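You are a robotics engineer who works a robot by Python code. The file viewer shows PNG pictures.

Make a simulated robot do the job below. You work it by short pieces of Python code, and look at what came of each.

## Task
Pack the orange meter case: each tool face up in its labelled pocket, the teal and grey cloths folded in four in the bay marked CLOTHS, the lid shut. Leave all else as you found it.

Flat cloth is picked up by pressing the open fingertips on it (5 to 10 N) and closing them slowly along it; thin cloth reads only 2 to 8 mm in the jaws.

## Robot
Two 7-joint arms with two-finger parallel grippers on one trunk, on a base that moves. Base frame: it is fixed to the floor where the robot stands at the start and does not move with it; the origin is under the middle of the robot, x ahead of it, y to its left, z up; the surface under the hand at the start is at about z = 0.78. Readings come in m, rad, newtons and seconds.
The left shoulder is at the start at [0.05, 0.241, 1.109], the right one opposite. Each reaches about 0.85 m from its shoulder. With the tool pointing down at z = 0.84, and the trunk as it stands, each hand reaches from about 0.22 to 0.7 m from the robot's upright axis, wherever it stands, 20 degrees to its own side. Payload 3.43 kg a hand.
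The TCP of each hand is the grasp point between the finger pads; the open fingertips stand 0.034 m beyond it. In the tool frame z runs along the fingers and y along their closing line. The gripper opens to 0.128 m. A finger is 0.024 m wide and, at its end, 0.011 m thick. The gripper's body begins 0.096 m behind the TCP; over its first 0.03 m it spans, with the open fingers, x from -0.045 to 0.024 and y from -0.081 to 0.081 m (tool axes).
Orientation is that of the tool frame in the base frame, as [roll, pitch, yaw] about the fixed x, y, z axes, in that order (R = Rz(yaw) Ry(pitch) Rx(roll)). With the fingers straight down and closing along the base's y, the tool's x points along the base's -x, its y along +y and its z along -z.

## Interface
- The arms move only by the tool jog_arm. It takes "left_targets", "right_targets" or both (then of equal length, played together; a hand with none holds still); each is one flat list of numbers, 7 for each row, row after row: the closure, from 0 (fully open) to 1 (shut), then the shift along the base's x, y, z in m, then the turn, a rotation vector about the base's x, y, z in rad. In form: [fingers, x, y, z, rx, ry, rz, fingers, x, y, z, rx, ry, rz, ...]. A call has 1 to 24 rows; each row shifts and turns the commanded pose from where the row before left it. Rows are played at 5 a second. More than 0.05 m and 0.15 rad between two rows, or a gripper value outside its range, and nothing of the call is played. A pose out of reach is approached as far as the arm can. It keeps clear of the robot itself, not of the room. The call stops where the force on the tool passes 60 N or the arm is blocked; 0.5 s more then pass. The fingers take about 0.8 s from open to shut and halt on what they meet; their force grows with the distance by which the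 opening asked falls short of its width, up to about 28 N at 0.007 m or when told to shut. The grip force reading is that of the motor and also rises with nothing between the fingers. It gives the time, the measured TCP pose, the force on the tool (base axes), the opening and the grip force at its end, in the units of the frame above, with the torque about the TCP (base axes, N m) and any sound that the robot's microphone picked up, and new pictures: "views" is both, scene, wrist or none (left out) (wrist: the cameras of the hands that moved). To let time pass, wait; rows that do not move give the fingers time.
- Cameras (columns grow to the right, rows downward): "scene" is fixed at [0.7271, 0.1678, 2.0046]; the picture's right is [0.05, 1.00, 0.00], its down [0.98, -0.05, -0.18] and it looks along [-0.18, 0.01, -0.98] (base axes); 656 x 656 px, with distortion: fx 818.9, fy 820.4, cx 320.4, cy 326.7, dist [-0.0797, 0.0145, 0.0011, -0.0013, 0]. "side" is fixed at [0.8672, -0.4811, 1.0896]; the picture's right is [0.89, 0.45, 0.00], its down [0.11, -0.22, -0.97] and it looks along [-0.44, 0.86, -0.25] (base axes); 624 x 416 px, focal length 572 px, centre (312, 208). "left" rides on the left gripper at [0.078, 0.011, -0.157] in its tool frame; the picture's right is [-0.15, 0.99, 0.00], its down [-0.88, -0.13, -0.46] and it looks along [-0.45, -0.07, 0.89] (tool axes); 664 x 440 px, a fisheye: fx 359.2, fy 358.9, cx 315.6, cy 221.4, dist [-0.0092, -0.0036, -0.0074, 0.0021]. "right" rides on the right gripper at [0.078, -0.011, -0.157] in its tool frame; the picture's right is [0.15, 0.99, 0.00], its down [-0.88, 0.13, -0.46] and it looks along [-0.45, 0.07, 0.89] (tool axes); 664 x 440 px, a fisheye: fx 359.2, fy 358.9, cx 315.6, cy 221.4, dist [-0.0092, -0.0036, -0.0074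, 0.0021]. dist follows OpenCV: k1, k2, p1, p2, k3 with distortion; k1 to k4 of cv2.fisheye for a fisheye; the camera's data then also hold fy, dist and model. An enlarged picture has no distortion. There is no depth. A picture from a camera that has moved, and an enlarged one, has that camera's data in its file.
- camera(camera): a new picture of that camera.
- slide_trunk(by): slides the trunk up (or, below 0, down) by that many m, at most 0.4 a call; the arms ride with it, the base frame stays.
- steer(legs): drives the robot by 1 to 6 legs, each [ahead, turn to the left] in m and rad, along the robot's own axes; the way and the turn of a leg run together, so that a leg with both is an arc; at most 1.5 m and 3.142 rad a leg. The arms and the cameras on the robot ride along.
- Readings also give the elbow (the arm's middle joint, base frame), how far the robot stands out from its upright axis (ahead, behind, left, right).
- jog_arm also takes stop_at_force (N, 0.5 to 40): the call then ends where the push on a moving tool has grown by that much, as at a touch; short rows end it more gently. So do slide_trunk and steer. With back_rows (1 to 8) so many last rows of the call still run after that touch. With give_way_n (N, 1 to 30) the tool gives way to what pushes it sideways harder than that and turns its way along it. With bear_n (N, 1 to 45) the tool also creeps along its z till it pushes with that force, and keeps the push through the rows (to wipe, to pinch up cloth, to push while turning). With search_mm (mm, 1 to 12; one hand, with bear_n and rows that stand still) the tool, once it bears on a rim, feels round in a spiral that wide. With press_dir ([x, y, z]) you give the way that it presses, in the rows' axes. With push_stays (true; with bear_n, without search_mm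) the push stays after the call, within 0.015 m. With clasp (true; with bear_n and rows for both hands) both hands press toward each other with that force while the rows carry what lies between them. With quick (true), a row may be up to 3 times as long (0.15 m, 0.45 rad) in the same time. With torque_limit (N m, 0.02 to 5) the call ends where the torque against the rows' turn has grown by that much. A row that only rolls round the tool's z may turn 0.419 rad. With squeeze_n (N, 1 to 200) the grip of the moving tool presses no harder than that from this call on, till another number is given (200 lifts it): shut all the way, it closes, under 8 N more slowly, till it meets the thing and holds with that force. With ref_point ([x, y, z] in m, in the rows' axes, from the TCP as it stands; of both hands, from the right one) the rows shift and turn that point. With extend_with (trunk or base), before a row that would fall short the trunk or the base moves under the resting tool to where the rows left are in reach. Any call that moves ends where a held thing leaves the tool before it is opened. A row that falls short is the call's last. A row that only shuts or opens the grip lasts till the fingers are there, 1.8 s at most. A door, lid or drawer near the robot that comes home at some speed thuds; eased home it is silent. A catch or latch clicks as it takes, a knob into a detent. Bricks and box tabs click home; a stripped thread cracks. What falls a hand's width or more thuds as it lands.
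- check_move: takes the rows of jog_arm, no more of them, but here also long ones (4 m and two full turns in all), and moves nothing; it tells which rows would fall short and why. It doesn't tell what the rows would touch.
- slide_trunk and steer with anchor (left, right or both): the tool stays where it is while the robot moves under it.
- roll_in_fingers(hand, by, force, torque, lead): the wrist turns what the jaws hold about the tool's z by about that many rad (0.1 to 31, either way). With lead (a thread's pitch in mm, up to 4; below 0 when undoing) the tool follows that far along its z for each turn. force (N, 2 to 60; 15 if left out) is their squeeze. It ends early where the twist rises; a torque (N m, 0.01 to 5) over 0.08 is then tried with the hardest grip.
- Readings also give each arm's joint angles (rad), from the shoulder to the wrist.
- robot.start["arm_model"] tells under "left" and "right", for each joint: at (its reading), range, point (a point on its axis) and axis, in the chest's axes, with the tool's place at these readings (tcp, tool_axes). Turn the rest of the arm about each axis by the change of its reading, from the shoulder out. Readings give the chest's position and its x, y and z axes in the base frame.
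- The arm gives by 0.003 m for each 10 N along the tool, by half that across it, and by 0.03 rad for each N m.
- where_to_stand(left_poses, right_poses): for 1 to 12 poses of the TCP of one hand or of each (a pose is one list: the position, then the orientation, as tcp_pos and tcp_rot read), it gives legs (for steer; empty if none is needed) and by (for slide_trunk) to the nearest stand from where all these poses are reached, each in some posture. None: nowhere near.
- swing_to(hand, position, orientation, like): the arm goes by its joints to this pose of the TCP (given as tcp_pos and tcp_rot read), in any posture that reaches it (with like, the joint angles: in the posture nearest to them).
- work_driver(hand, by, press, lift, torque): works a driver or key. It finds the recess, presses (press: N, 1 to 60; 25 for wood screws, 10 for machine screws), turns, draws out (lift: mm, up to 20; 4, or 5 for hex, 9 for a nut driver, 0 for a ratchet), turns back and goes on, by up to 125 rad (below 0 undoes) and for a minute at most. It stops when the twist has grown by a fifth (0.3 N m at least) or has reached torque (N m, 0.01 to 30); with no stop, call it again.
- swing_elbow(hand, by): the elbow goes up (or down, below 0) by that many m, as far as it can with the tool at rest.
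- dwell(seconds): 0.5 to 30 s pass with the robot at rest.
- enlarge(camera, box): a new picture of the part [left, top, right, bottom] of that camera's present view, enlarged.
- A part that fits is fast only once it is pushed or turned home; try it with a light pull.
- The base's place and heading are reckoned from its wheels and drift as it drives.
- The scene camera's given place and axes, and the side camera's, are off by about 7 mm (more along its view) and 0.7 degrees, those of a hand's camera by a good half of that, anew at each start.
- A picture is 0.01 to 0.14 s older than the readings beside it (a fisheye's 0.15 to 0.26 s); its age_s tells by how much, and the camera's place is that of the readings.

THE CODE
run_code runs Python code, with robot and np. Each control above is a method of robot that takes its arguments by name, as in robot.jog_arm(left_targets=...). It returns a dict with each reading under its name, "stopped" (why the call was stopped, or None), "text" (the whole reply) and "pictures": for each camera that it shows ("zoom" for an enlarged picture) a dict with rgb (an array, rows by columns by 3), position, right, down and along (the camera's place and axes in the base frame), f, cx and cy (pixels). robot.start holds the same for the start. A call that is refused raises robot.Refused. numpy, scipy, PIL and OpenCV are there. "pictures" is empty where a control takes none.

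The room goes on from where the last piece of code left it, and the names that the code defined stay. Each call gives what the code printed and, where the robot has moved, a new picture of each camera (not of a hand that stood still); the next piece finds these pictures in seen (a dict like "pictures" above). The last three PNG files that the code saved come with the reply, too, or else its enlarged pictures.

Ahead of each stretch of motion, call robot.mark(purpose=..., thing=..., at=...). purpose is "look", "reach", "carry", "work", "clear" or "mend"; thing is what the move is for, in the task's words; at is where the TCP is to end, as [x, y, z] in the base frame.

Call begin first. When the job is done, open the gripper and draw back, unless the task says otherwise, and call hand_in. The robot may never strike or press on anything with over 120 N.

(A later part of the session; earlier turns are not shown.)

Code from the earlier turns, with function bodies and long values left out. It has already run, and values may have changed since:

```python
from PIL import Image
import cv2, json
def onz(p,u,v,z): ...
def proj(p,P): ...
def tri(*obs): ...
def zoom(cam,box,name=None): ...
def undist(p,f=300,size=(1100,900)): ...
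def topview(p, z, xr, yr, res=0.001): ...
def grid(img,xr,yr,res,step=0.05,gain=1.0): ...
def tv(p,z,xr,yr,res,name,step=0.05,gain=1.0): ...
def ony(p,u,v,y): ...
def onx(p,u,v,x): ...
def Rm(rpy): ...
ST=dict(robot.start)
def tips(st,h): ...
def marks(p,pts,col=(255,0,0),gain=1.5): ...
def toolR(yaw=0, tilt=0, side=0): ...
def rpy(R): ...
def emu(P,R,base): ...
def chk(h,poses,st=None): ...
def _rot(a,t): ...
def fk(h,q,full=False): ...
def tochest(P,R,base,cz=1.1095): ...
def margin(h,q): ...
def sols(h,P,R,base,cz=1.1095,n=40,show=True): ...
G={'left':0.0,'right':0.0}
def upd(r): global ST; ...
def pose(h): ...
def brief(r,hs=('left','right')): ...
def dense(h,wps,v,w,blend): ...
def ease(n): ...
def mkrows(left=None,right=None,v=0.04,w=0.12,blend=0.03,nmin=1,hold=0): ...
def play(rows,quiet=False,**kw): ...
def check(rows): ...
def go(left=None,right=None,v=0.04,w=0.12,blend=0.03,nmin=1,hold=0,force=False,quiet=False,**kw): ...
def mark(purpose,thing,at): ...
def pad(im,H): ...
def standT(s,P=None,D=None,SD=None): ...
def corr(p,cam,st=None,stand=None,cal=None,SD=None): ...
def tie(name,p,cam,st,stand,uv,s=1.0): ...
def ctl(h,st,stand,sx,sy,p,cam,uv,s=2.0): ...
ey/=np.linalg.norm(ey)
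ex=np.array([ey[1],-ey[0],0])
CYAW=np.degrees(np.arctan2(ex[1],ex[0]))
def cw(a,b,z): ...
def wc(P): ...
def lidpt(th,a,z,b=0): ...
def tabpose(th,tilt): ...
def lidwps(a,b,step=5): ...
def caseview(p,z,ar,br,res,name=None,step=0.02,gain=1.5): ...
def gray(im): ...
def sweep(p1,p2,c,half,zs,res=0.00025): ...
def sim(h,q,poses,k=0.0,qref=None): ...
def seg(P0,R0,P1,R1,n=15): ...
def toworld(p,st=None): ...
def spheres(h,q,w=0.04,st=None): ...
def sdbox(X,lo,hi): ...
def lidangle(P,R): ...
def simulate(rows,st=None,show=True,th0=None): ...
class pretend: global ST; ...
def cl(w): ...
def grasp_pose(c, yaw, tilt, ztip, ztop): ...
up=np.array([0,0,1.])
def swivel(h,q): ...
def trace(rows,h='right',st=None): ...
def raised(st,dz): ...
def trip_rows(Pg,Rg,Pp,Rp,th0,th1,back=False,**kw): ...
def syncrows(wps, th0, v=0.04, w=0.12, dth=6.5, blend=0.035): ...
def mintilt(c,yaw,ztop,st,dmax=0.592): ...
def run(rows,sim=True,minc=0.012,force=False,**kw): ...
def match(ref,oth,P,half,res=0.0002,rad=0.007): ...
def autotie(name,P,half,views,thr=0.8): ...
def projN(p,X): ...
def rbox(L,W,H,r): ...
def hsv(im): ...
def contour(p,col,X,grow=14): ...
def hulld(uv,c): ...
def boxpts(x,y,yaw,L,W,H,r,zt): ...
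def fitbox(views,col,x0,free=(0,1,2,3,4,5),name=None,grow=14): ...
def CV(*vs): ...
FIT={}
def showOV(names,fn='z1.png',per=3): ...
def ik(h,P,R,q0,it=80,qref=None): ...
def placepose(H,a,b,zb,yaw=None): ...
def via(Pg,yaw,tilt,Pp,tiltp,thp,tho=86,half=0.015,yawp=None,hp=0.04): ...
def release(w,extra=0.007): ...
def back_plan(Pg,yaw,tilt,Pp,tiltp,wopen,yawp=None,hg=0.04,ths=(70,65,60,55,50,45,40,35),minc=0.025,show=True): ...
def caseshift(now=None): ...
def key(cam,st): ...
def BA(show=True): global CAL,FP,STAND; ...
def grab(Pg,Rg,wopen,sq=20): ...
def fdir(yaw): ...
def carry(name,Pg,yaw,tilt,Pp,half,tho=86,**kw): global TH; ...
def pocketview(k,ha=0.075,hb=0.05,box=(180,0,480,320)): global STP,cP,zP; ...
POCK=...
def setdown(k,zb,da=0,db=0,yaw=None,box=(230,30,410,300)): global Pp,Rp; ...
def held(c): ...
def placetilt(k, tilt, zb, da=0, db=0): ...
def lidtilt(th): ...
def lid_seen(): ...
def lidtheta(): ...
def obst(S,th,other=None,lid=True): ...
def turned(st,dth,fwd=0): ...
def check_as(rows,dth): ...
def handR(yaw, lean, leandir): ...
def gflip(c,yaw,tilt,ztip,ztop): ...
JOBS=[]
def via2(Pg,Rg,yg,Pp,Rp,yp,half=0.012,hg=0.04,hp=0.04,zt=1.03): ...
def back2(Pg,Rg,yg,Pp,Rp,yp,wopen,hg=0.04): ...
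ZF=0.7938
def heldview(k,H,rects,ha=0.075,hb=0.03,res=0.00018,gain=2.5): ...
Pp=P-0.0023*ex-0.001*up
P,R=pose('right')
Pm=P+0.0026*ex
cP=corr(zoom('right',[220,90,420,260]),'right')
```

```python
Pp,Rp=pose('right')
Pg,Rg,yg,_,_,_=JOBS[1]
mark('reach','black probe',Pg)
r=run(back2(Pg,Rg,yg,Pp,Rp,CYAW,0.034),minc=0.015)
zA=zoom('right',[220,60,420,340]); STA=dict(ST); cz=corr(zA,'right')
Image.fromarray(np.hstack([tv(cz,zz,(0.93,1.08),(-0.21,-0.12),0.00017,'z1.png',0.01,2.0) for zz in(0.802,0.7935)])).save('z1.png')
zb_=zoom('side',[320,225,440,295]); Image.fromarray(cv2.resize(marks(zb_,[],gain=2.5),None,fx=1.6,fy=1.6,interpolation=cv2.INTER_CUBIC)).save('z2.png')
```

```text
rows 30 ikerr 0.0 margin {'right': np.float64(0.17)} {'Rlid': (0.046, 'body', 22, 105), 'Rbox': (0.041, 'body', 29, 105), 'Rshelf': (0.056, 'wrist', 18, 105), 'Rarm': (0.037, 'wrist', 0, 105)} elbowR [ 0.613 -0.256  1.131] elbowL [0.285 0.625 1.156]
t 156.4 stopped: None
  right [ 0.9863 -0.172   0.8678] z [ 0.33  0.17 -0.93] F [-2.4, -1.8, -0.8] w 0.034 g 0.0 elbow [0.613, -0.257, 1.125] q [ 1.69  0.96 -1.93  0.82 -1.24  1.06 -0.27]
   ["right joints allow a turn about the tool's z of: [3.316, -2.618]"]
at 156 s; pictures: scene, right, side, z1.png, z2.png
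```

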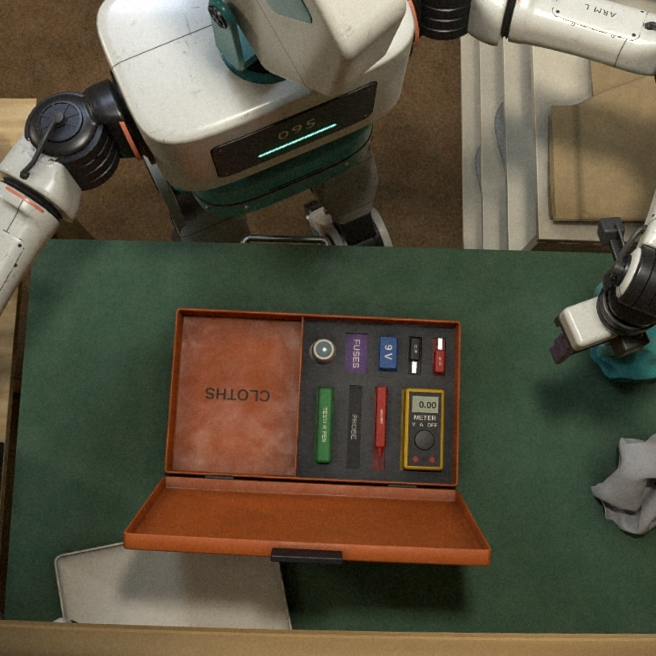

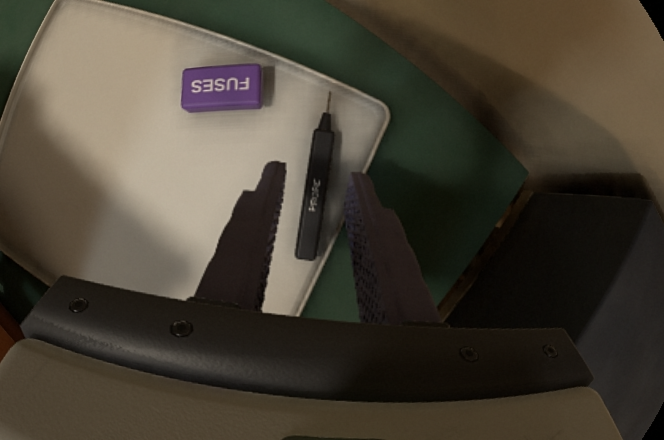

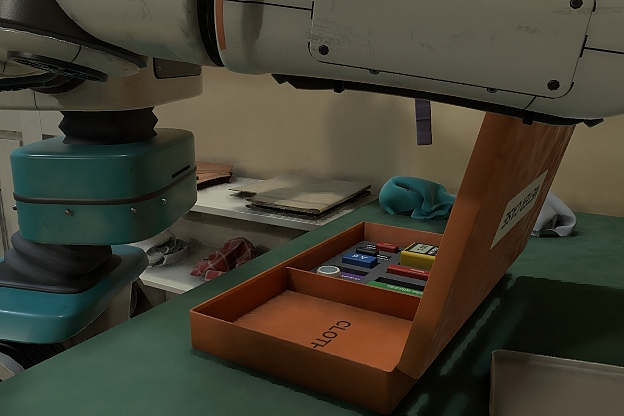

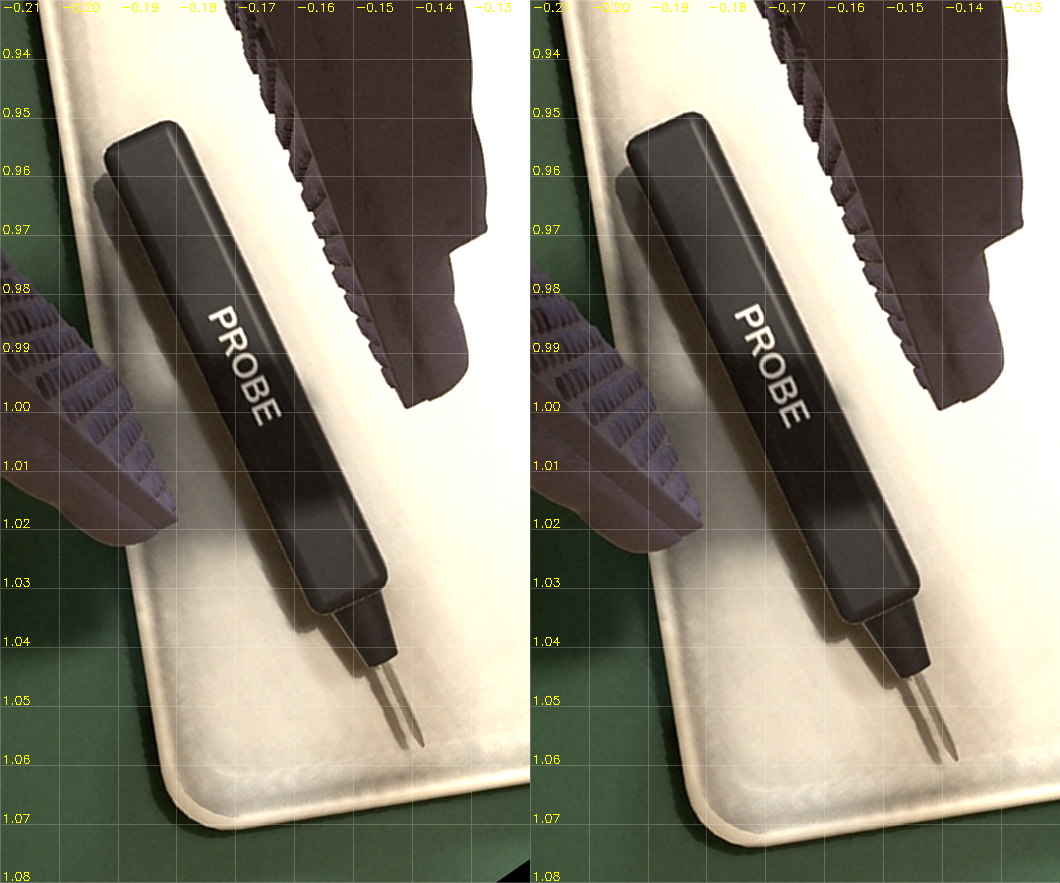

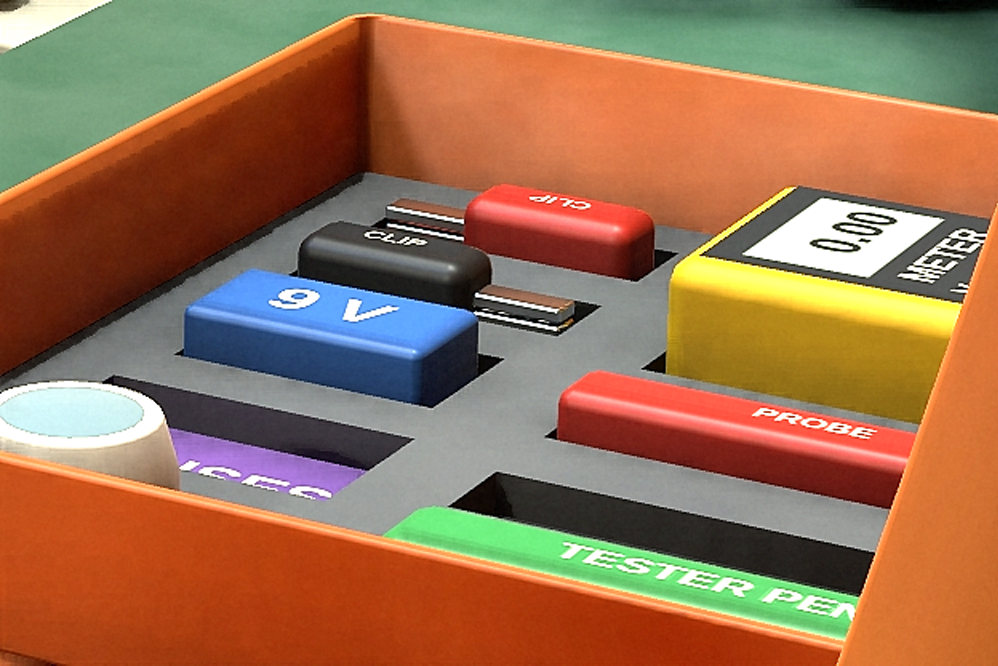

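```python
zF=zoom('right',[165,40,285,140]); cF=corr(zF,'right')
FIT['fuses']=fitbox([cF],'purple',[1.02,-0.074,-56,0.0555,0.0295,0.02,0.002,0.805],(0,1,2,3,4),'fuses',20); showOV(['fuses'],'z3.png')
c=np.array([0.9924,-0.1683]); yw=24.7
Pg,Rg=gflip(c+0.016*fdir(yw)+0.0007*fdir(yw+90),yw,22,0.7928,0.802)
r=grab(Pg,Rg,0.0235,20)
HELD=held([*(c+0.0149*fdir(yw)),yw,0.118,0.015,0.017,0,0.802]); print(HELD[0])
Pp,Rp=placepose(HELD,*POCK['bprobe'],0.788)
if 0.011<ST['right_width']<0.018:
    mark('carry','black probe',Pp)
    r=run(mkrows(right=via2(Pg,Rg,yw-180,Pp,Rp,CYAW-180)),minc=0.015)
    pocketview('bprobe',box=(180,30,480,350)); heldview('bprobe',0.017,[(-0.059,0.029,0.015),(-0.0149-0.0105,-0.0149+0.0105,0.005)],0.075,0.05,0.00018)
```

```text
fuses [  1.0193  -0.0731 -55.8718   0.0539   0.029    0.02     0.002    0.805 ] med res 0.25
t 158.2 stopped: None
  right [ 0.9998 -0.164   0.8293] z [ 0.34  0.16 -0.93] F [-1.3, -1.2, -1.9] w 0.014 g 16.5 elbow [0.625, -0.233, 1.104] q [ 1.57  0.87 -1.9   0.69 -1.2   0.99 -0.3 ]
   ["right joints allow a turn about the tool's z of: [3.316, -2.618]"]
[-0.0108  0.      0.0434]
rows 22 ikerr 0.0 margin {'right': np.float64(0.18)} {'Rlid': (0.037, 'finger', 8, 105), 'Rbox': (0.039, 'elbow', 0, 105), 'Rshelf': (0.056, 'wrist', 8, 105)} elbowR [ 0.624 -0.03   1.219] elbowL [0.285 0.625 1.157]
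t 163.0 stopped: None
  right [0.6621 0.2264 0.8723] z [ 0.37 -0.03 -0.93] F [-1.8, -2.1, -0.3] w 0.014 g 16.3 elbow [0.626, -0.035, 1.217] q [ 1.96  0.19 -2.05  1.8  -1.63  1.27  2.05]
   ["right joints allow a turn about the tool's z of: [0.873, -5.061]"]
held centre in case frame [0.0389 0.0614 0.828 ] yaw 0.19 up [ 0.004 -0.     1.   ]
at 163 s; pictures: scene, right, side, z3.png, z1.png, z2.png
```

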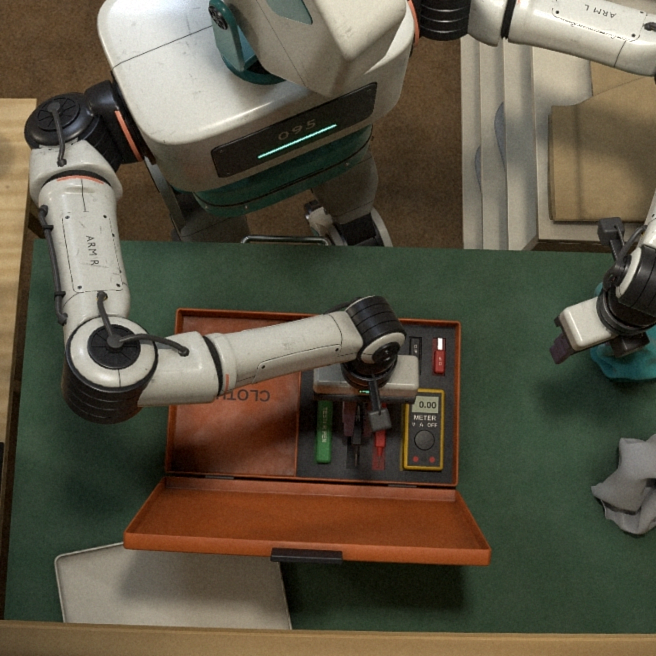

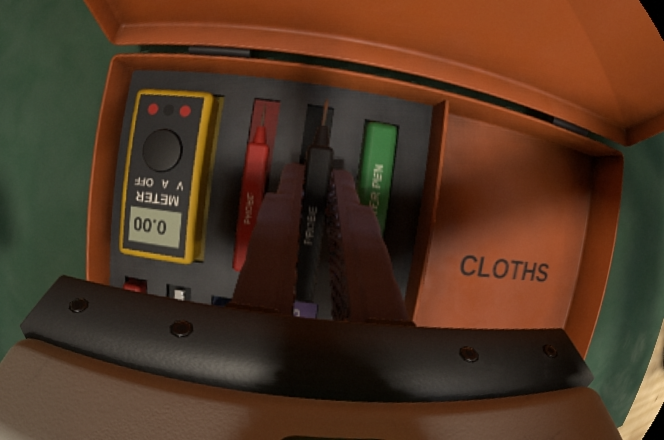

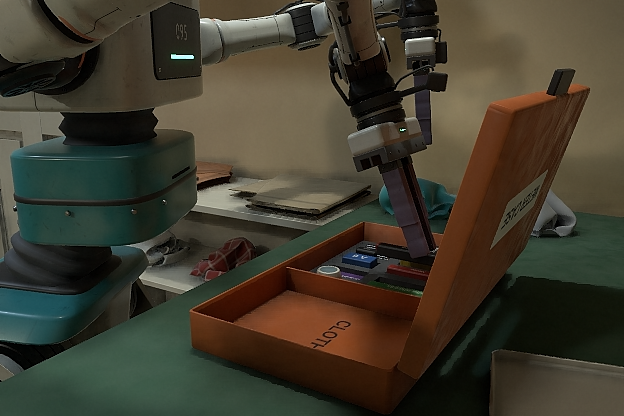

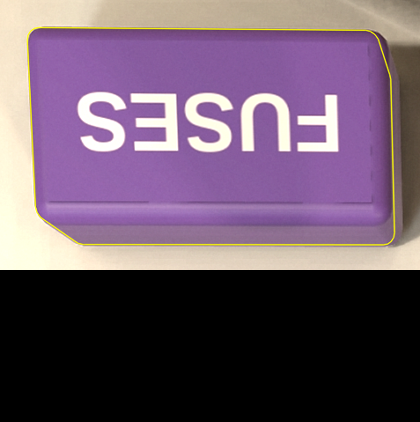

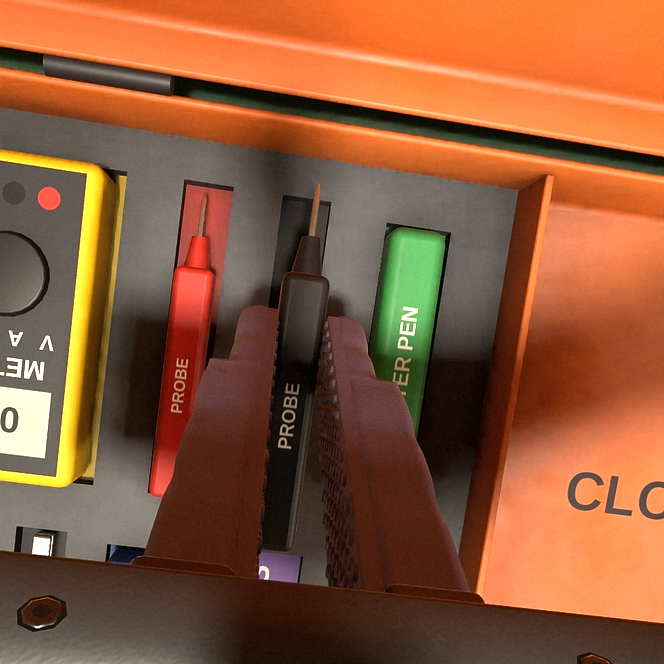

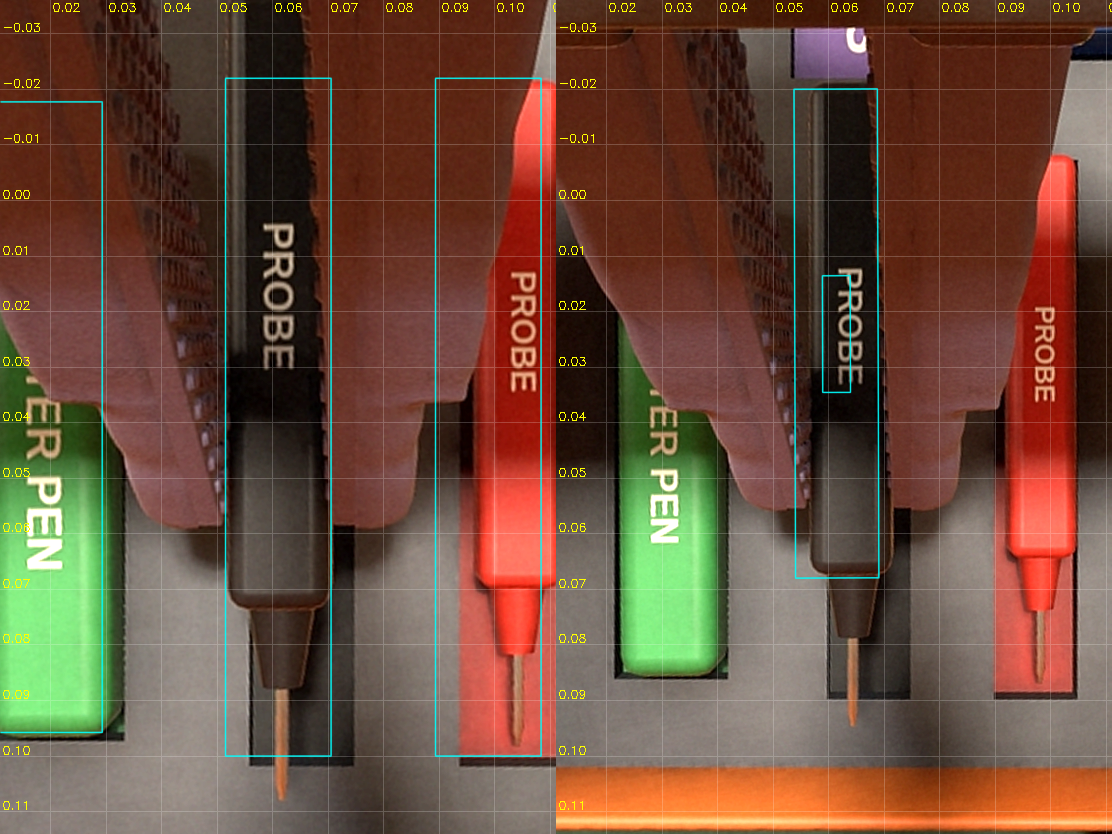

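```python
P,R=pose('right'); print('camera in tool',R.T@(zP['position']-P))
r=setdown('bprobe',0.7875,0.0025,0.0019,box=(230,60,410,330))
cP=corr(zoom('right',[230,60,410,330]),'right'); P,R=pose('right'); zb_=(P+R@HELD[0])[2]
Image.fromarray(np.hstack([caseview(cP,zz,(-0.03,0.11),(0.04,0.09),0.00016,None,0.01,3) for zz in(ZF,zb_+0.0085,zb_+0.017)])).save('z2.png')
```

```text
camera in tool [ 0.0771 -0.0126 -0.1573]
t 165.3 stopped: stopped in row 6 (right hand): the force on the tool changed by as much as was asked; the commanded pose now lies on the row's line, as far along as the tool got
  right [0.6638 0.2269 0.8369] z [ 0.38 -0.04 -0.92] F [0.7, 0.8, 1.0] w 0.014 g 16.4 elbow [0.63, -0.024, 1.197] q [ 1.89  0.16 -2.09  1.78 -1.71  1.24  2.1 ]
   ["right joints allow a turn about the tool's z of: [0.873, -5.061]", "stopped in row 6 (right hand): the force on the tool changed by as much as was asked; the commanded pose now lies on the row's line, as far along as the tool got"]
off target [-0.0009 -0.0008  0.0051]
at 165 s; pictures: scene, right, side, z1.png, z2.png
```

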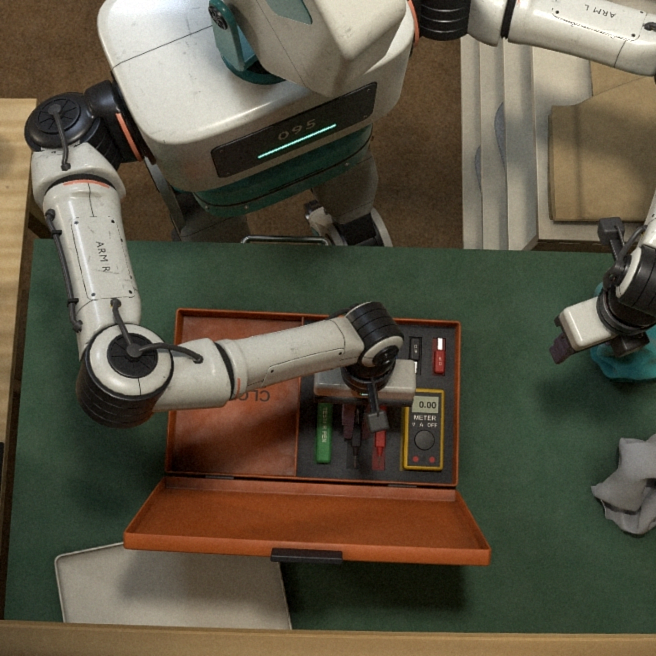

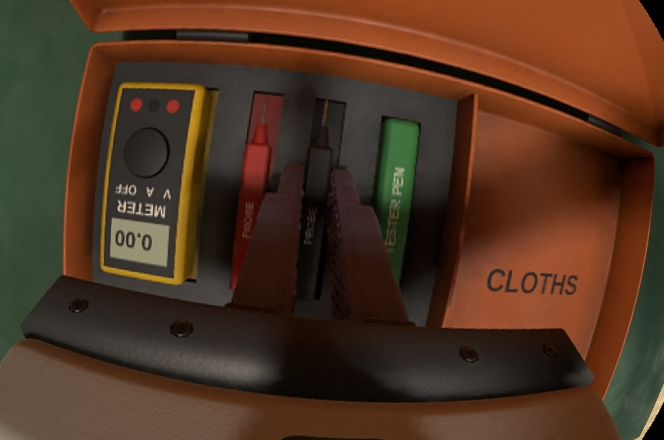

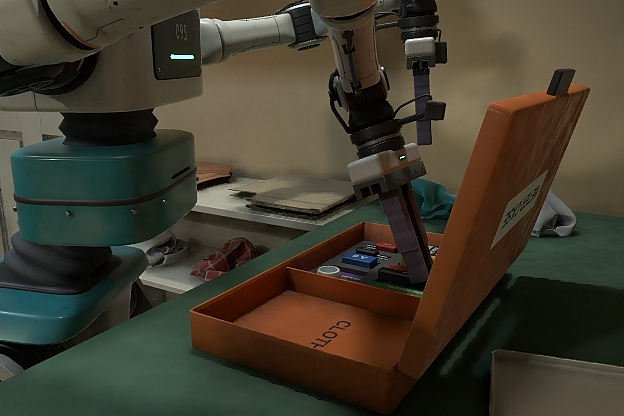

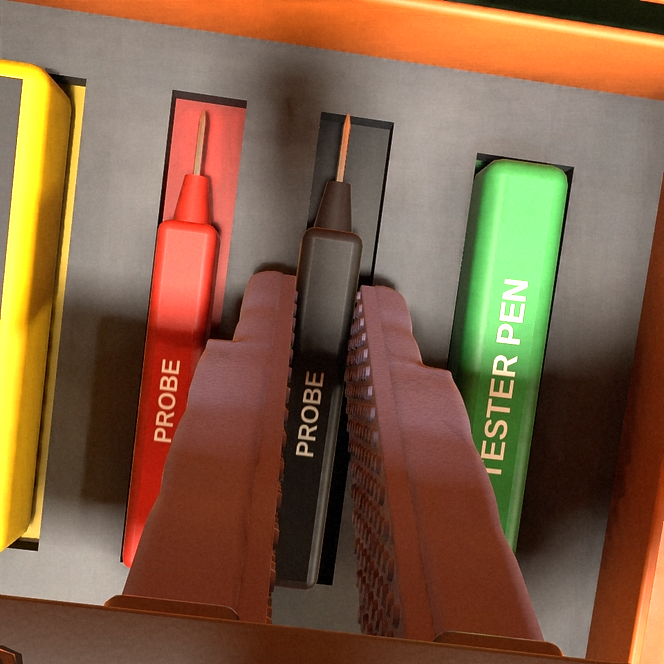

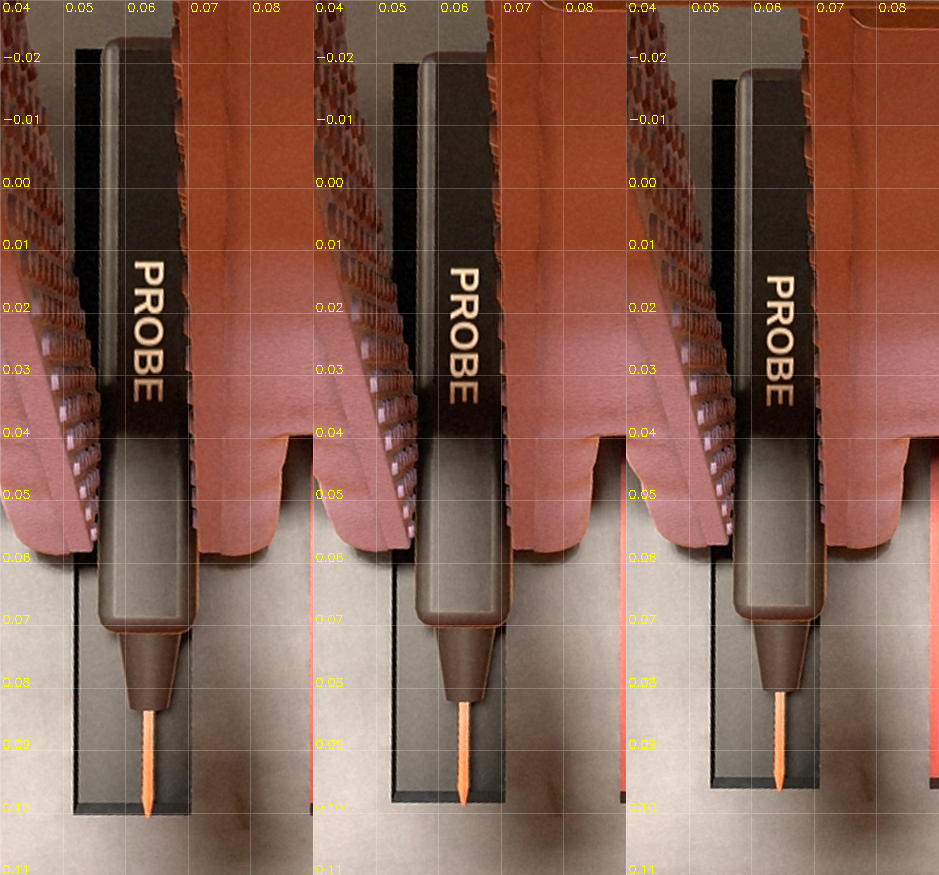

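```python
def settle(t=0.5): return upd(robot.dwell(seconds=t))
P0,_=pose('right'); r=settle(); P,R=pose('right'); print(P-P0, ST['right_force'])
zP=zoom('right',[230,60,410,330]); print('camera in tool',R.T@(zP['position']-P),zP['age_s']); cP=corr(zP,'right'); zb_=(P+R@HELD[0])[2]; print(wc(P+R@HELD[0]))
Image.fromarray(np.hstack([caseview(cP,zz,(-0.03,0.11),(0.04,0.09),0.00016,None,0.01,3) for zz in(ZF,zb_+0.0085,zb_+0.017)])).save('z2.png')
```

```text
[-0.0001  0.0001  0.0001] [0.9, 0.6, 0.7]
camera in tool [ 0.0769 -0.0125 -0.1572] 0.243
[0.0408 0.0621 0.7927]
at 166 s; pictures: scene, side, z2.png
```

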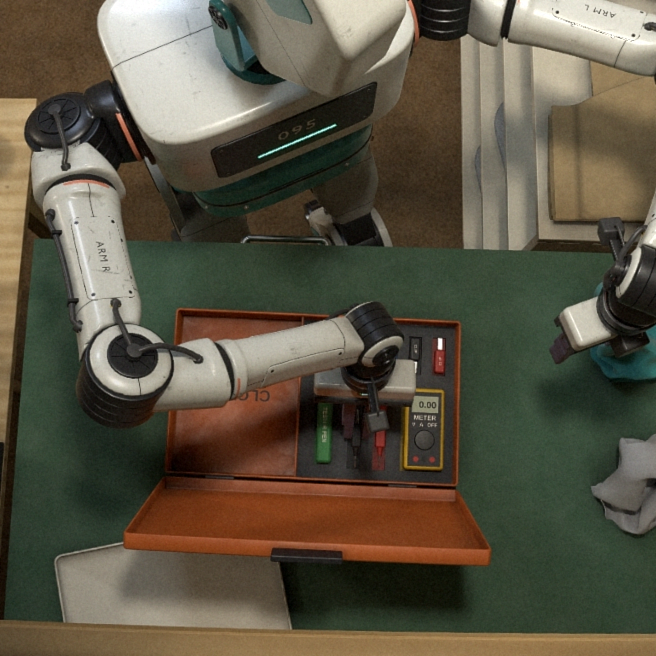

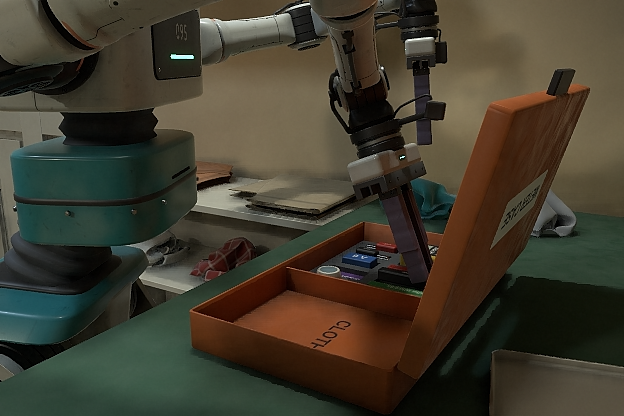

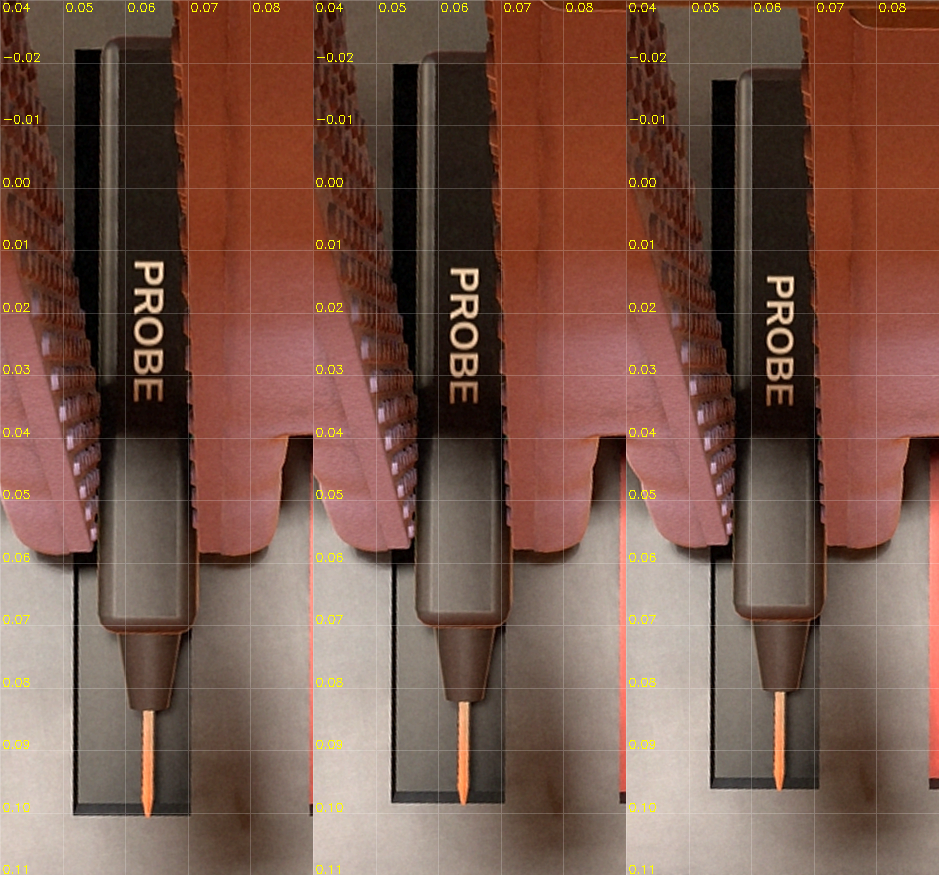

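```python
P,R=pose('right'); Pp=P-0.0031*ey-0.0006*ex; Pp[2]=P[2]-(zb_-0.7875)
mark('mend','black probe',Pp)
r=go(right=[(P+0.0008*up-0.0031*ey-0.0006*ex,R),(Pp,R)],v=0.002,blend=0,stop_at_force=7); settle()
print(np.array(ST['right_tcp_pos'])-Pp)
cP=corr(zoom('right',[230,60,410,330]),'right'); P,R=pose('right'); zb_=(P+R@HELD[0])[2]
Image.fromarray(np.hstack([caseview(cP,zz,(-0.03,0.11),(0.04,0.09),0.00016,None,0.01,3) for zz in(ZF,zb_+0.0085,zb_+0.017)])).save('z2.png')
```

```text
t 167.2 stopped: None
  right [0.6637 0.2238 0.832 ] z [ 0.38 -0.04 -0.92] F [-0.2, -0.1, 0.4] w 0.014 g 16.0 elbow [0.631, -0.026, 1.194] q [ 1.88  0.17 -2.1   1.79 -1.72  1.23  2.11]
   ["right joints allow a turn about the tool's z of: [0.873, -5.061]"]
[ 0.0007 -0.0002  0.0002]
at 168 s; pictures: scene, right, side, z2.png
```

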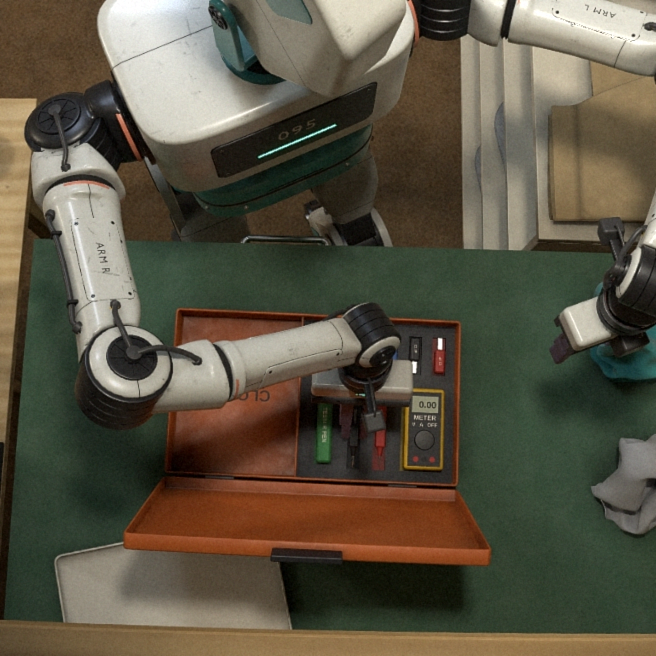

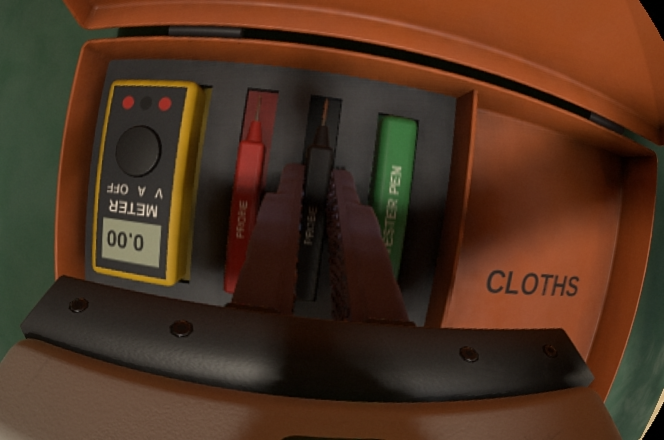

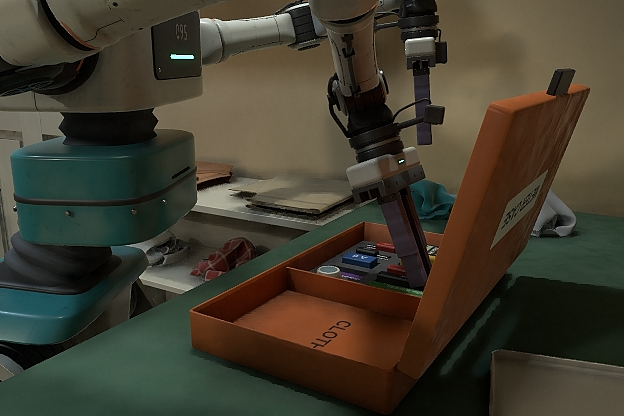

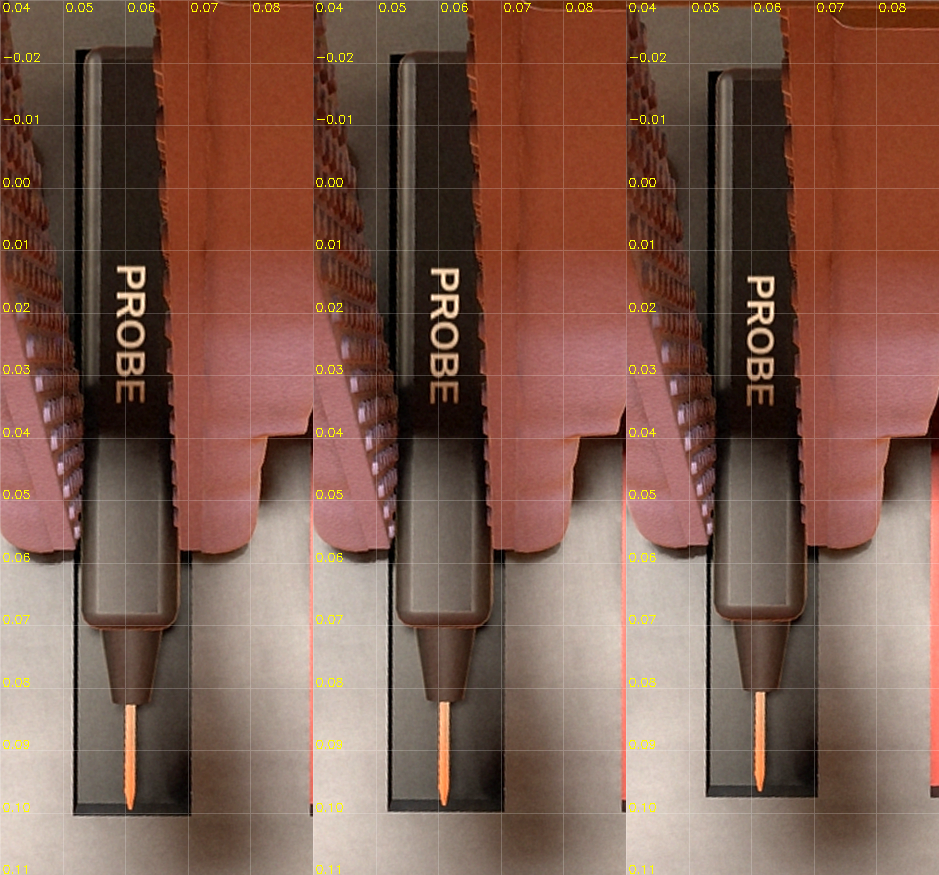

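```python
mark('clear','black probe',Pp+0.04*up)
r=release(0.015,0.008)
Pp,Rp=pose('right')
Pg,Rg=gflip((1.0195,-0.0735),34.1,27,0.7955,0.805)
mark('reach','fuse box',Pg)
r=run(back2(Pg,Rg,34.1-180,Pp,Rp,CYAW-180,0.075),minc=0.015); settle()
zA=zoom('right',[230,100,410,270]); STA=dict(ST); cz=corr(zA,'right')
f=fitbox([cz,cF],'purple',[1.0195,-0.0735,-55.9,0.055,0.0295,0.02,0.002,0.805],(0,1,2,3,4,5,7),'fuses',14); showOV(['fuses'],'z2.png')
tv(cz,0.805,(0.97,1.07),(-0.13,-0.02),0.00015,'z1.png',0.01,2.0);
```

```text
rows 23 ikerr 0.0 margin {'right': np.float64(0.18)} {'Rlid': (0.034, 'finger', 13, 105), 'Rshelf': (0.056, 'wrist', 13, 105), 'Rwall': (0.042, 'finger', 22, 105)} elbowR [ 0.635 -0.209  1.12 ] elbowL [0.286 0.625 1.155]
t 173.6 stopped: None
  right [ 1.0121 -0.0786  0.8715] z [ 0.38  0.25 -0.89] F [0.0, 0.4, -1.5] w 0.0745 g 0.0 elbow [0.634, -0.211, 1.119] q [ 1.65  0.8  -1.89  0.75 -1.19  0.98 -0.34]
   ["right joints allow a turn about the tool's z of: [3.491, -2.618]"]
fuses [  1.0188  -0.0742 -55.8549   0.0536   0.0292   0.0174   0.002    0.8074] med res 0.4
at 174 s; pictures: scene, right, side, z2.png, z1.png
```

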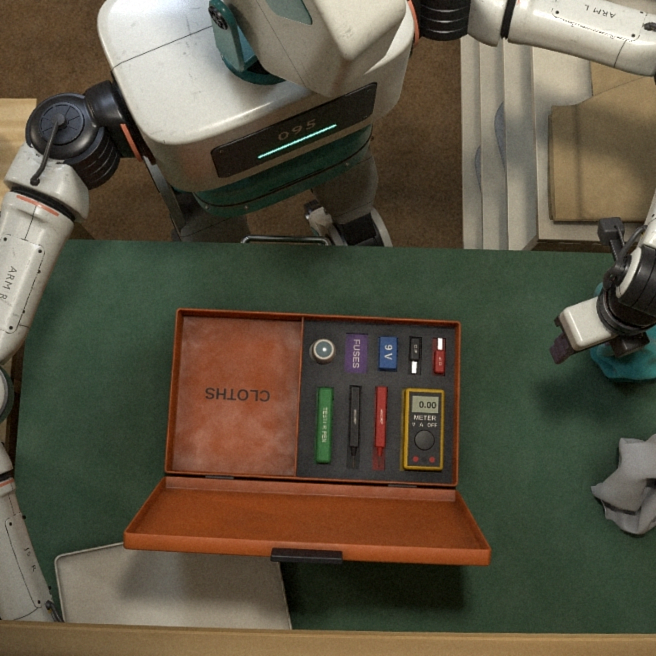

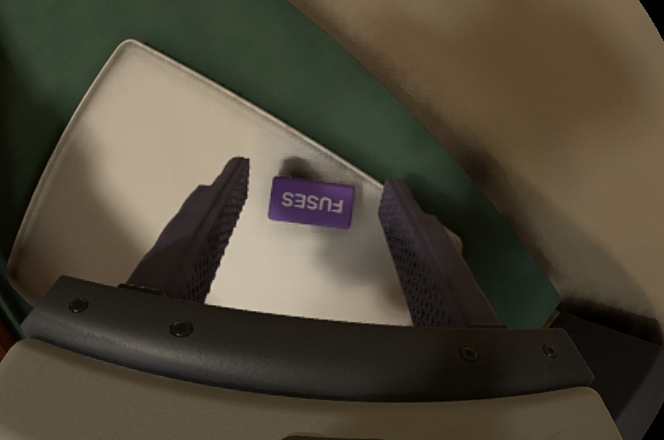

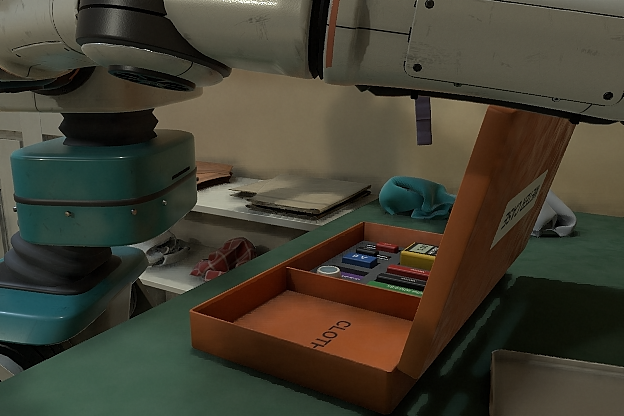

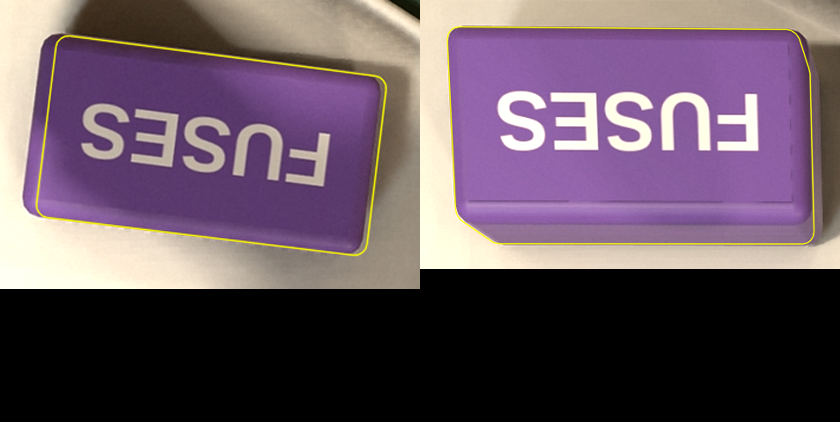

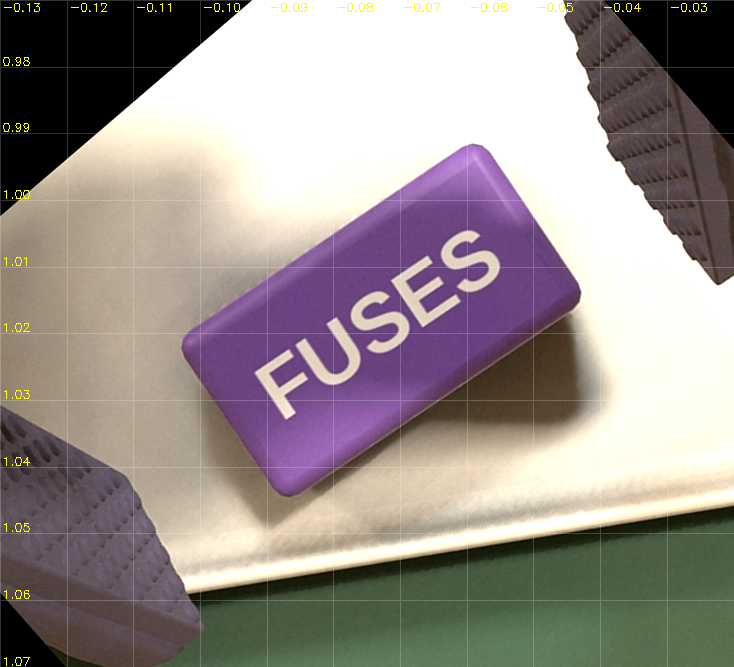

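```python
c=np.array([1.0181,-0.0727]); yw=-55.5
Pg,Rg=gflip(c,yw+90,27,0.7952,0.805)
r=grab(Pg,Rg,0.07,20)
HELD=held([*c,yw,0.056,0.03,0.02,0,0.805]); print(HELD[0])
Pp,Rp=placepose(HELD,*POCK['fuses'],0.788); print(Pp,Rp[:,2],Rp[:,0])
if 0.052<ST['right_width']<0.059:
    mark('carry','fuse box',Pp)
    r=run(mkrows(right=via2(Pg,Rg,yw+90-180,Pp,Rp,CYAW-90,half=0.03)),minc=0.015); settle()
    pocketview('fuses',box=(180,30,480,350)); heldview('fuses',0.02,[(-0.028,0.028,0.03)],0.05,0.06,0.00018)
```

```text
t 176.9 stopped: None
  right [ 1.0107 -0.0773  0.8309] z [ 0.37  0.26 -0.89] F [-0.3, -1.0, -1.4] w 0.055 g 16.8 elbow [0.636, -0.207, 1.099] q [ 1.56  0.78 -1.87  0.72 -1.17  0.92 -0.39]
   ["right joints allow a turn about the tool's z of: [3.491, -2.618]"]
[-0.0131  0.      0.0449]
[0.5586 0.225  0.8339] [ 0.035   0.4524 -0.8911] [0.0679 0.8885 0.4538]
rows 23 ikerr 0.0 margin {'right': np.float64(0.15)} {'Rlid': (0.044, 'finger', 13, 105), 'Rfan': (0.051, 'elbow', 11, 105), 'Rbox': (0.053, 'elbow', 0, 105), 'Rshelf': (0.056, 'wrist', 8, 105), 'Rwall': (0.049, 'finger', 0, 105)} elbowR [ 0.641 -0.147  1.186] elbowL [0.285 0.625 1.155]
t 181.9 stopped: None
  right [0.5582 0.2256 0.8746] z [ 0.04  0.45 -0.89] F [1.1, 0.2, -0.4] w 0.055 g 17.0 elbow [0.642, -0.1511, 1.177] q [ 1.85  0.58 -1.95  2.23 -1.79  0.86  0.62]
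   ["right joints allow a turn about the tool's z of: [2.443, -3.84]"]
held centre in case frame [-0.0705  0.0599  0.8287] yaw -0.23 up [-0.001  0.003  1.   ]
at 182 s; pictures: scene, right, side, z1.png, z2.png
```

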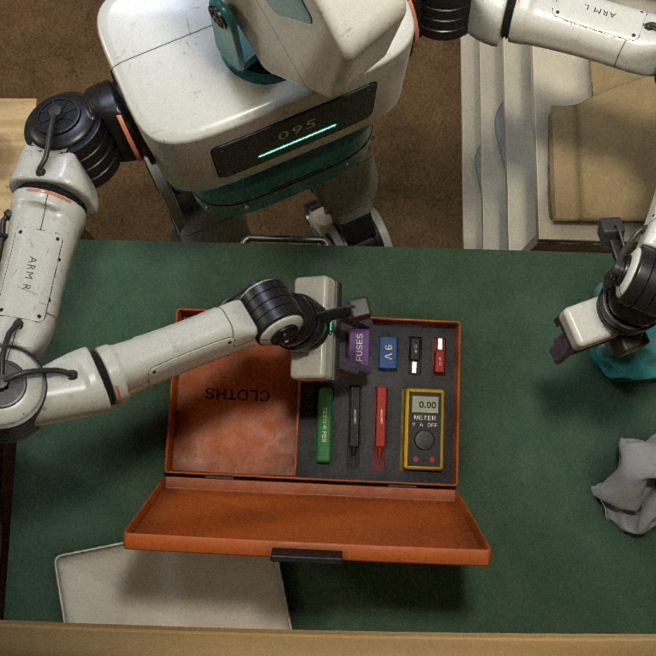

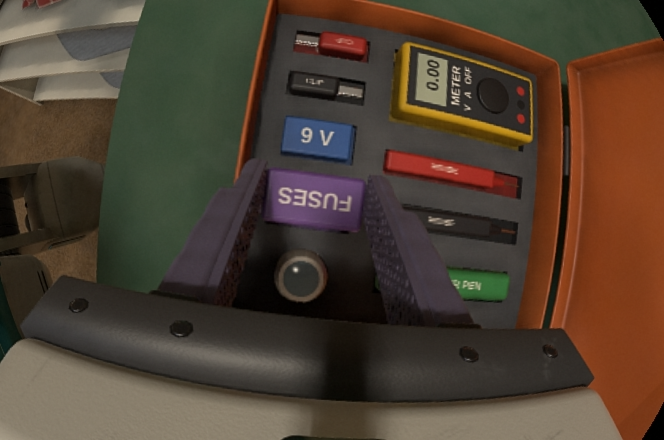

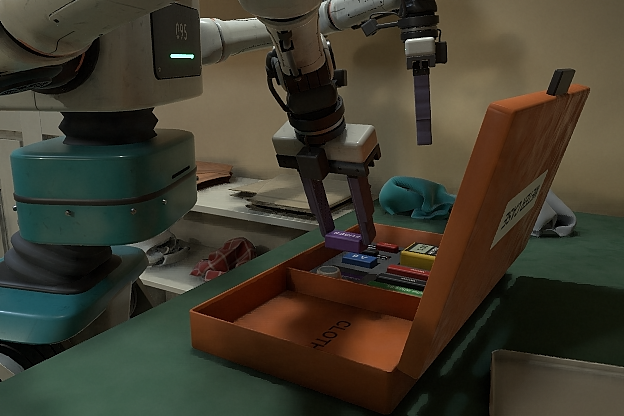

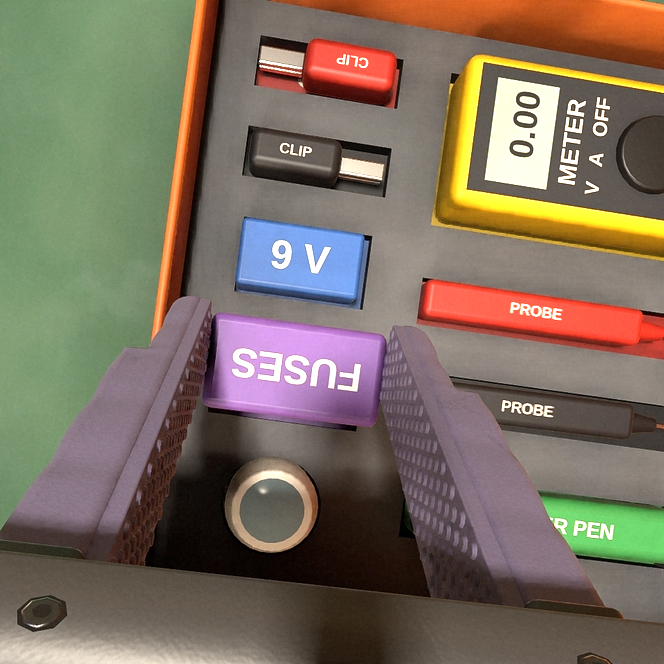

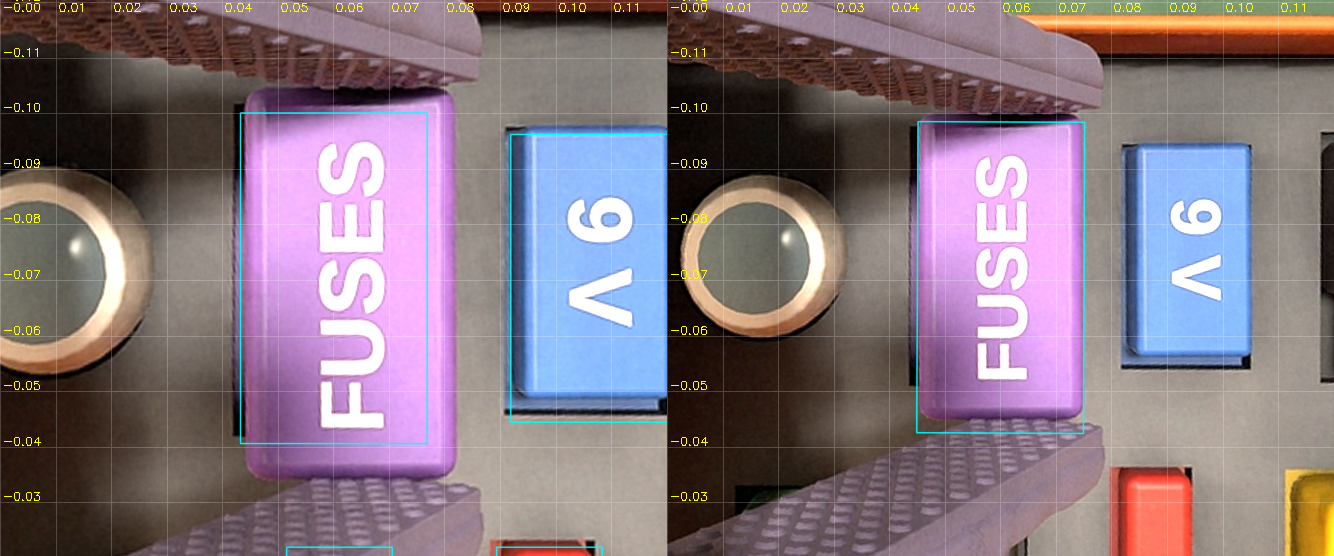

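```python
r=setdown('fuses',0.7875,0.0003,-0.0012,box=(230,100,410,280)); settle()
cP=corr(zoom('right',[200,100,420,300]),'right'); P,R=pose('right'); zb_=(P+R@HELD[0])[2]
Image.fromarray(np.hstack([caseview(cP,zz,(-0.125,-0.02),(0.02,0.1),0.00016,None,0.01,2.5) for zz in(ZF,zb_+0.02)])).save('z2.png')
```

```text
t 184.6 stopped: None
  right [0.5591 0.2235 0.8335] z [ 0.04  0.45 -0.89] F [-1.3, -0.2, 0.3] w 0.055 g 16.8 elbow [0.647, -0.146, 1.152] q [ 1.77  0.57 -2.01  2.21 -1.94  0.81  0.67]
   ["right joints allow a turn about the tool's z of: [3.142, -4.363]"]
off target [ 0.0003 -0.0003  0.0001]
at 185 s; pictures: scene, right, side, z1.png, z2.png
```

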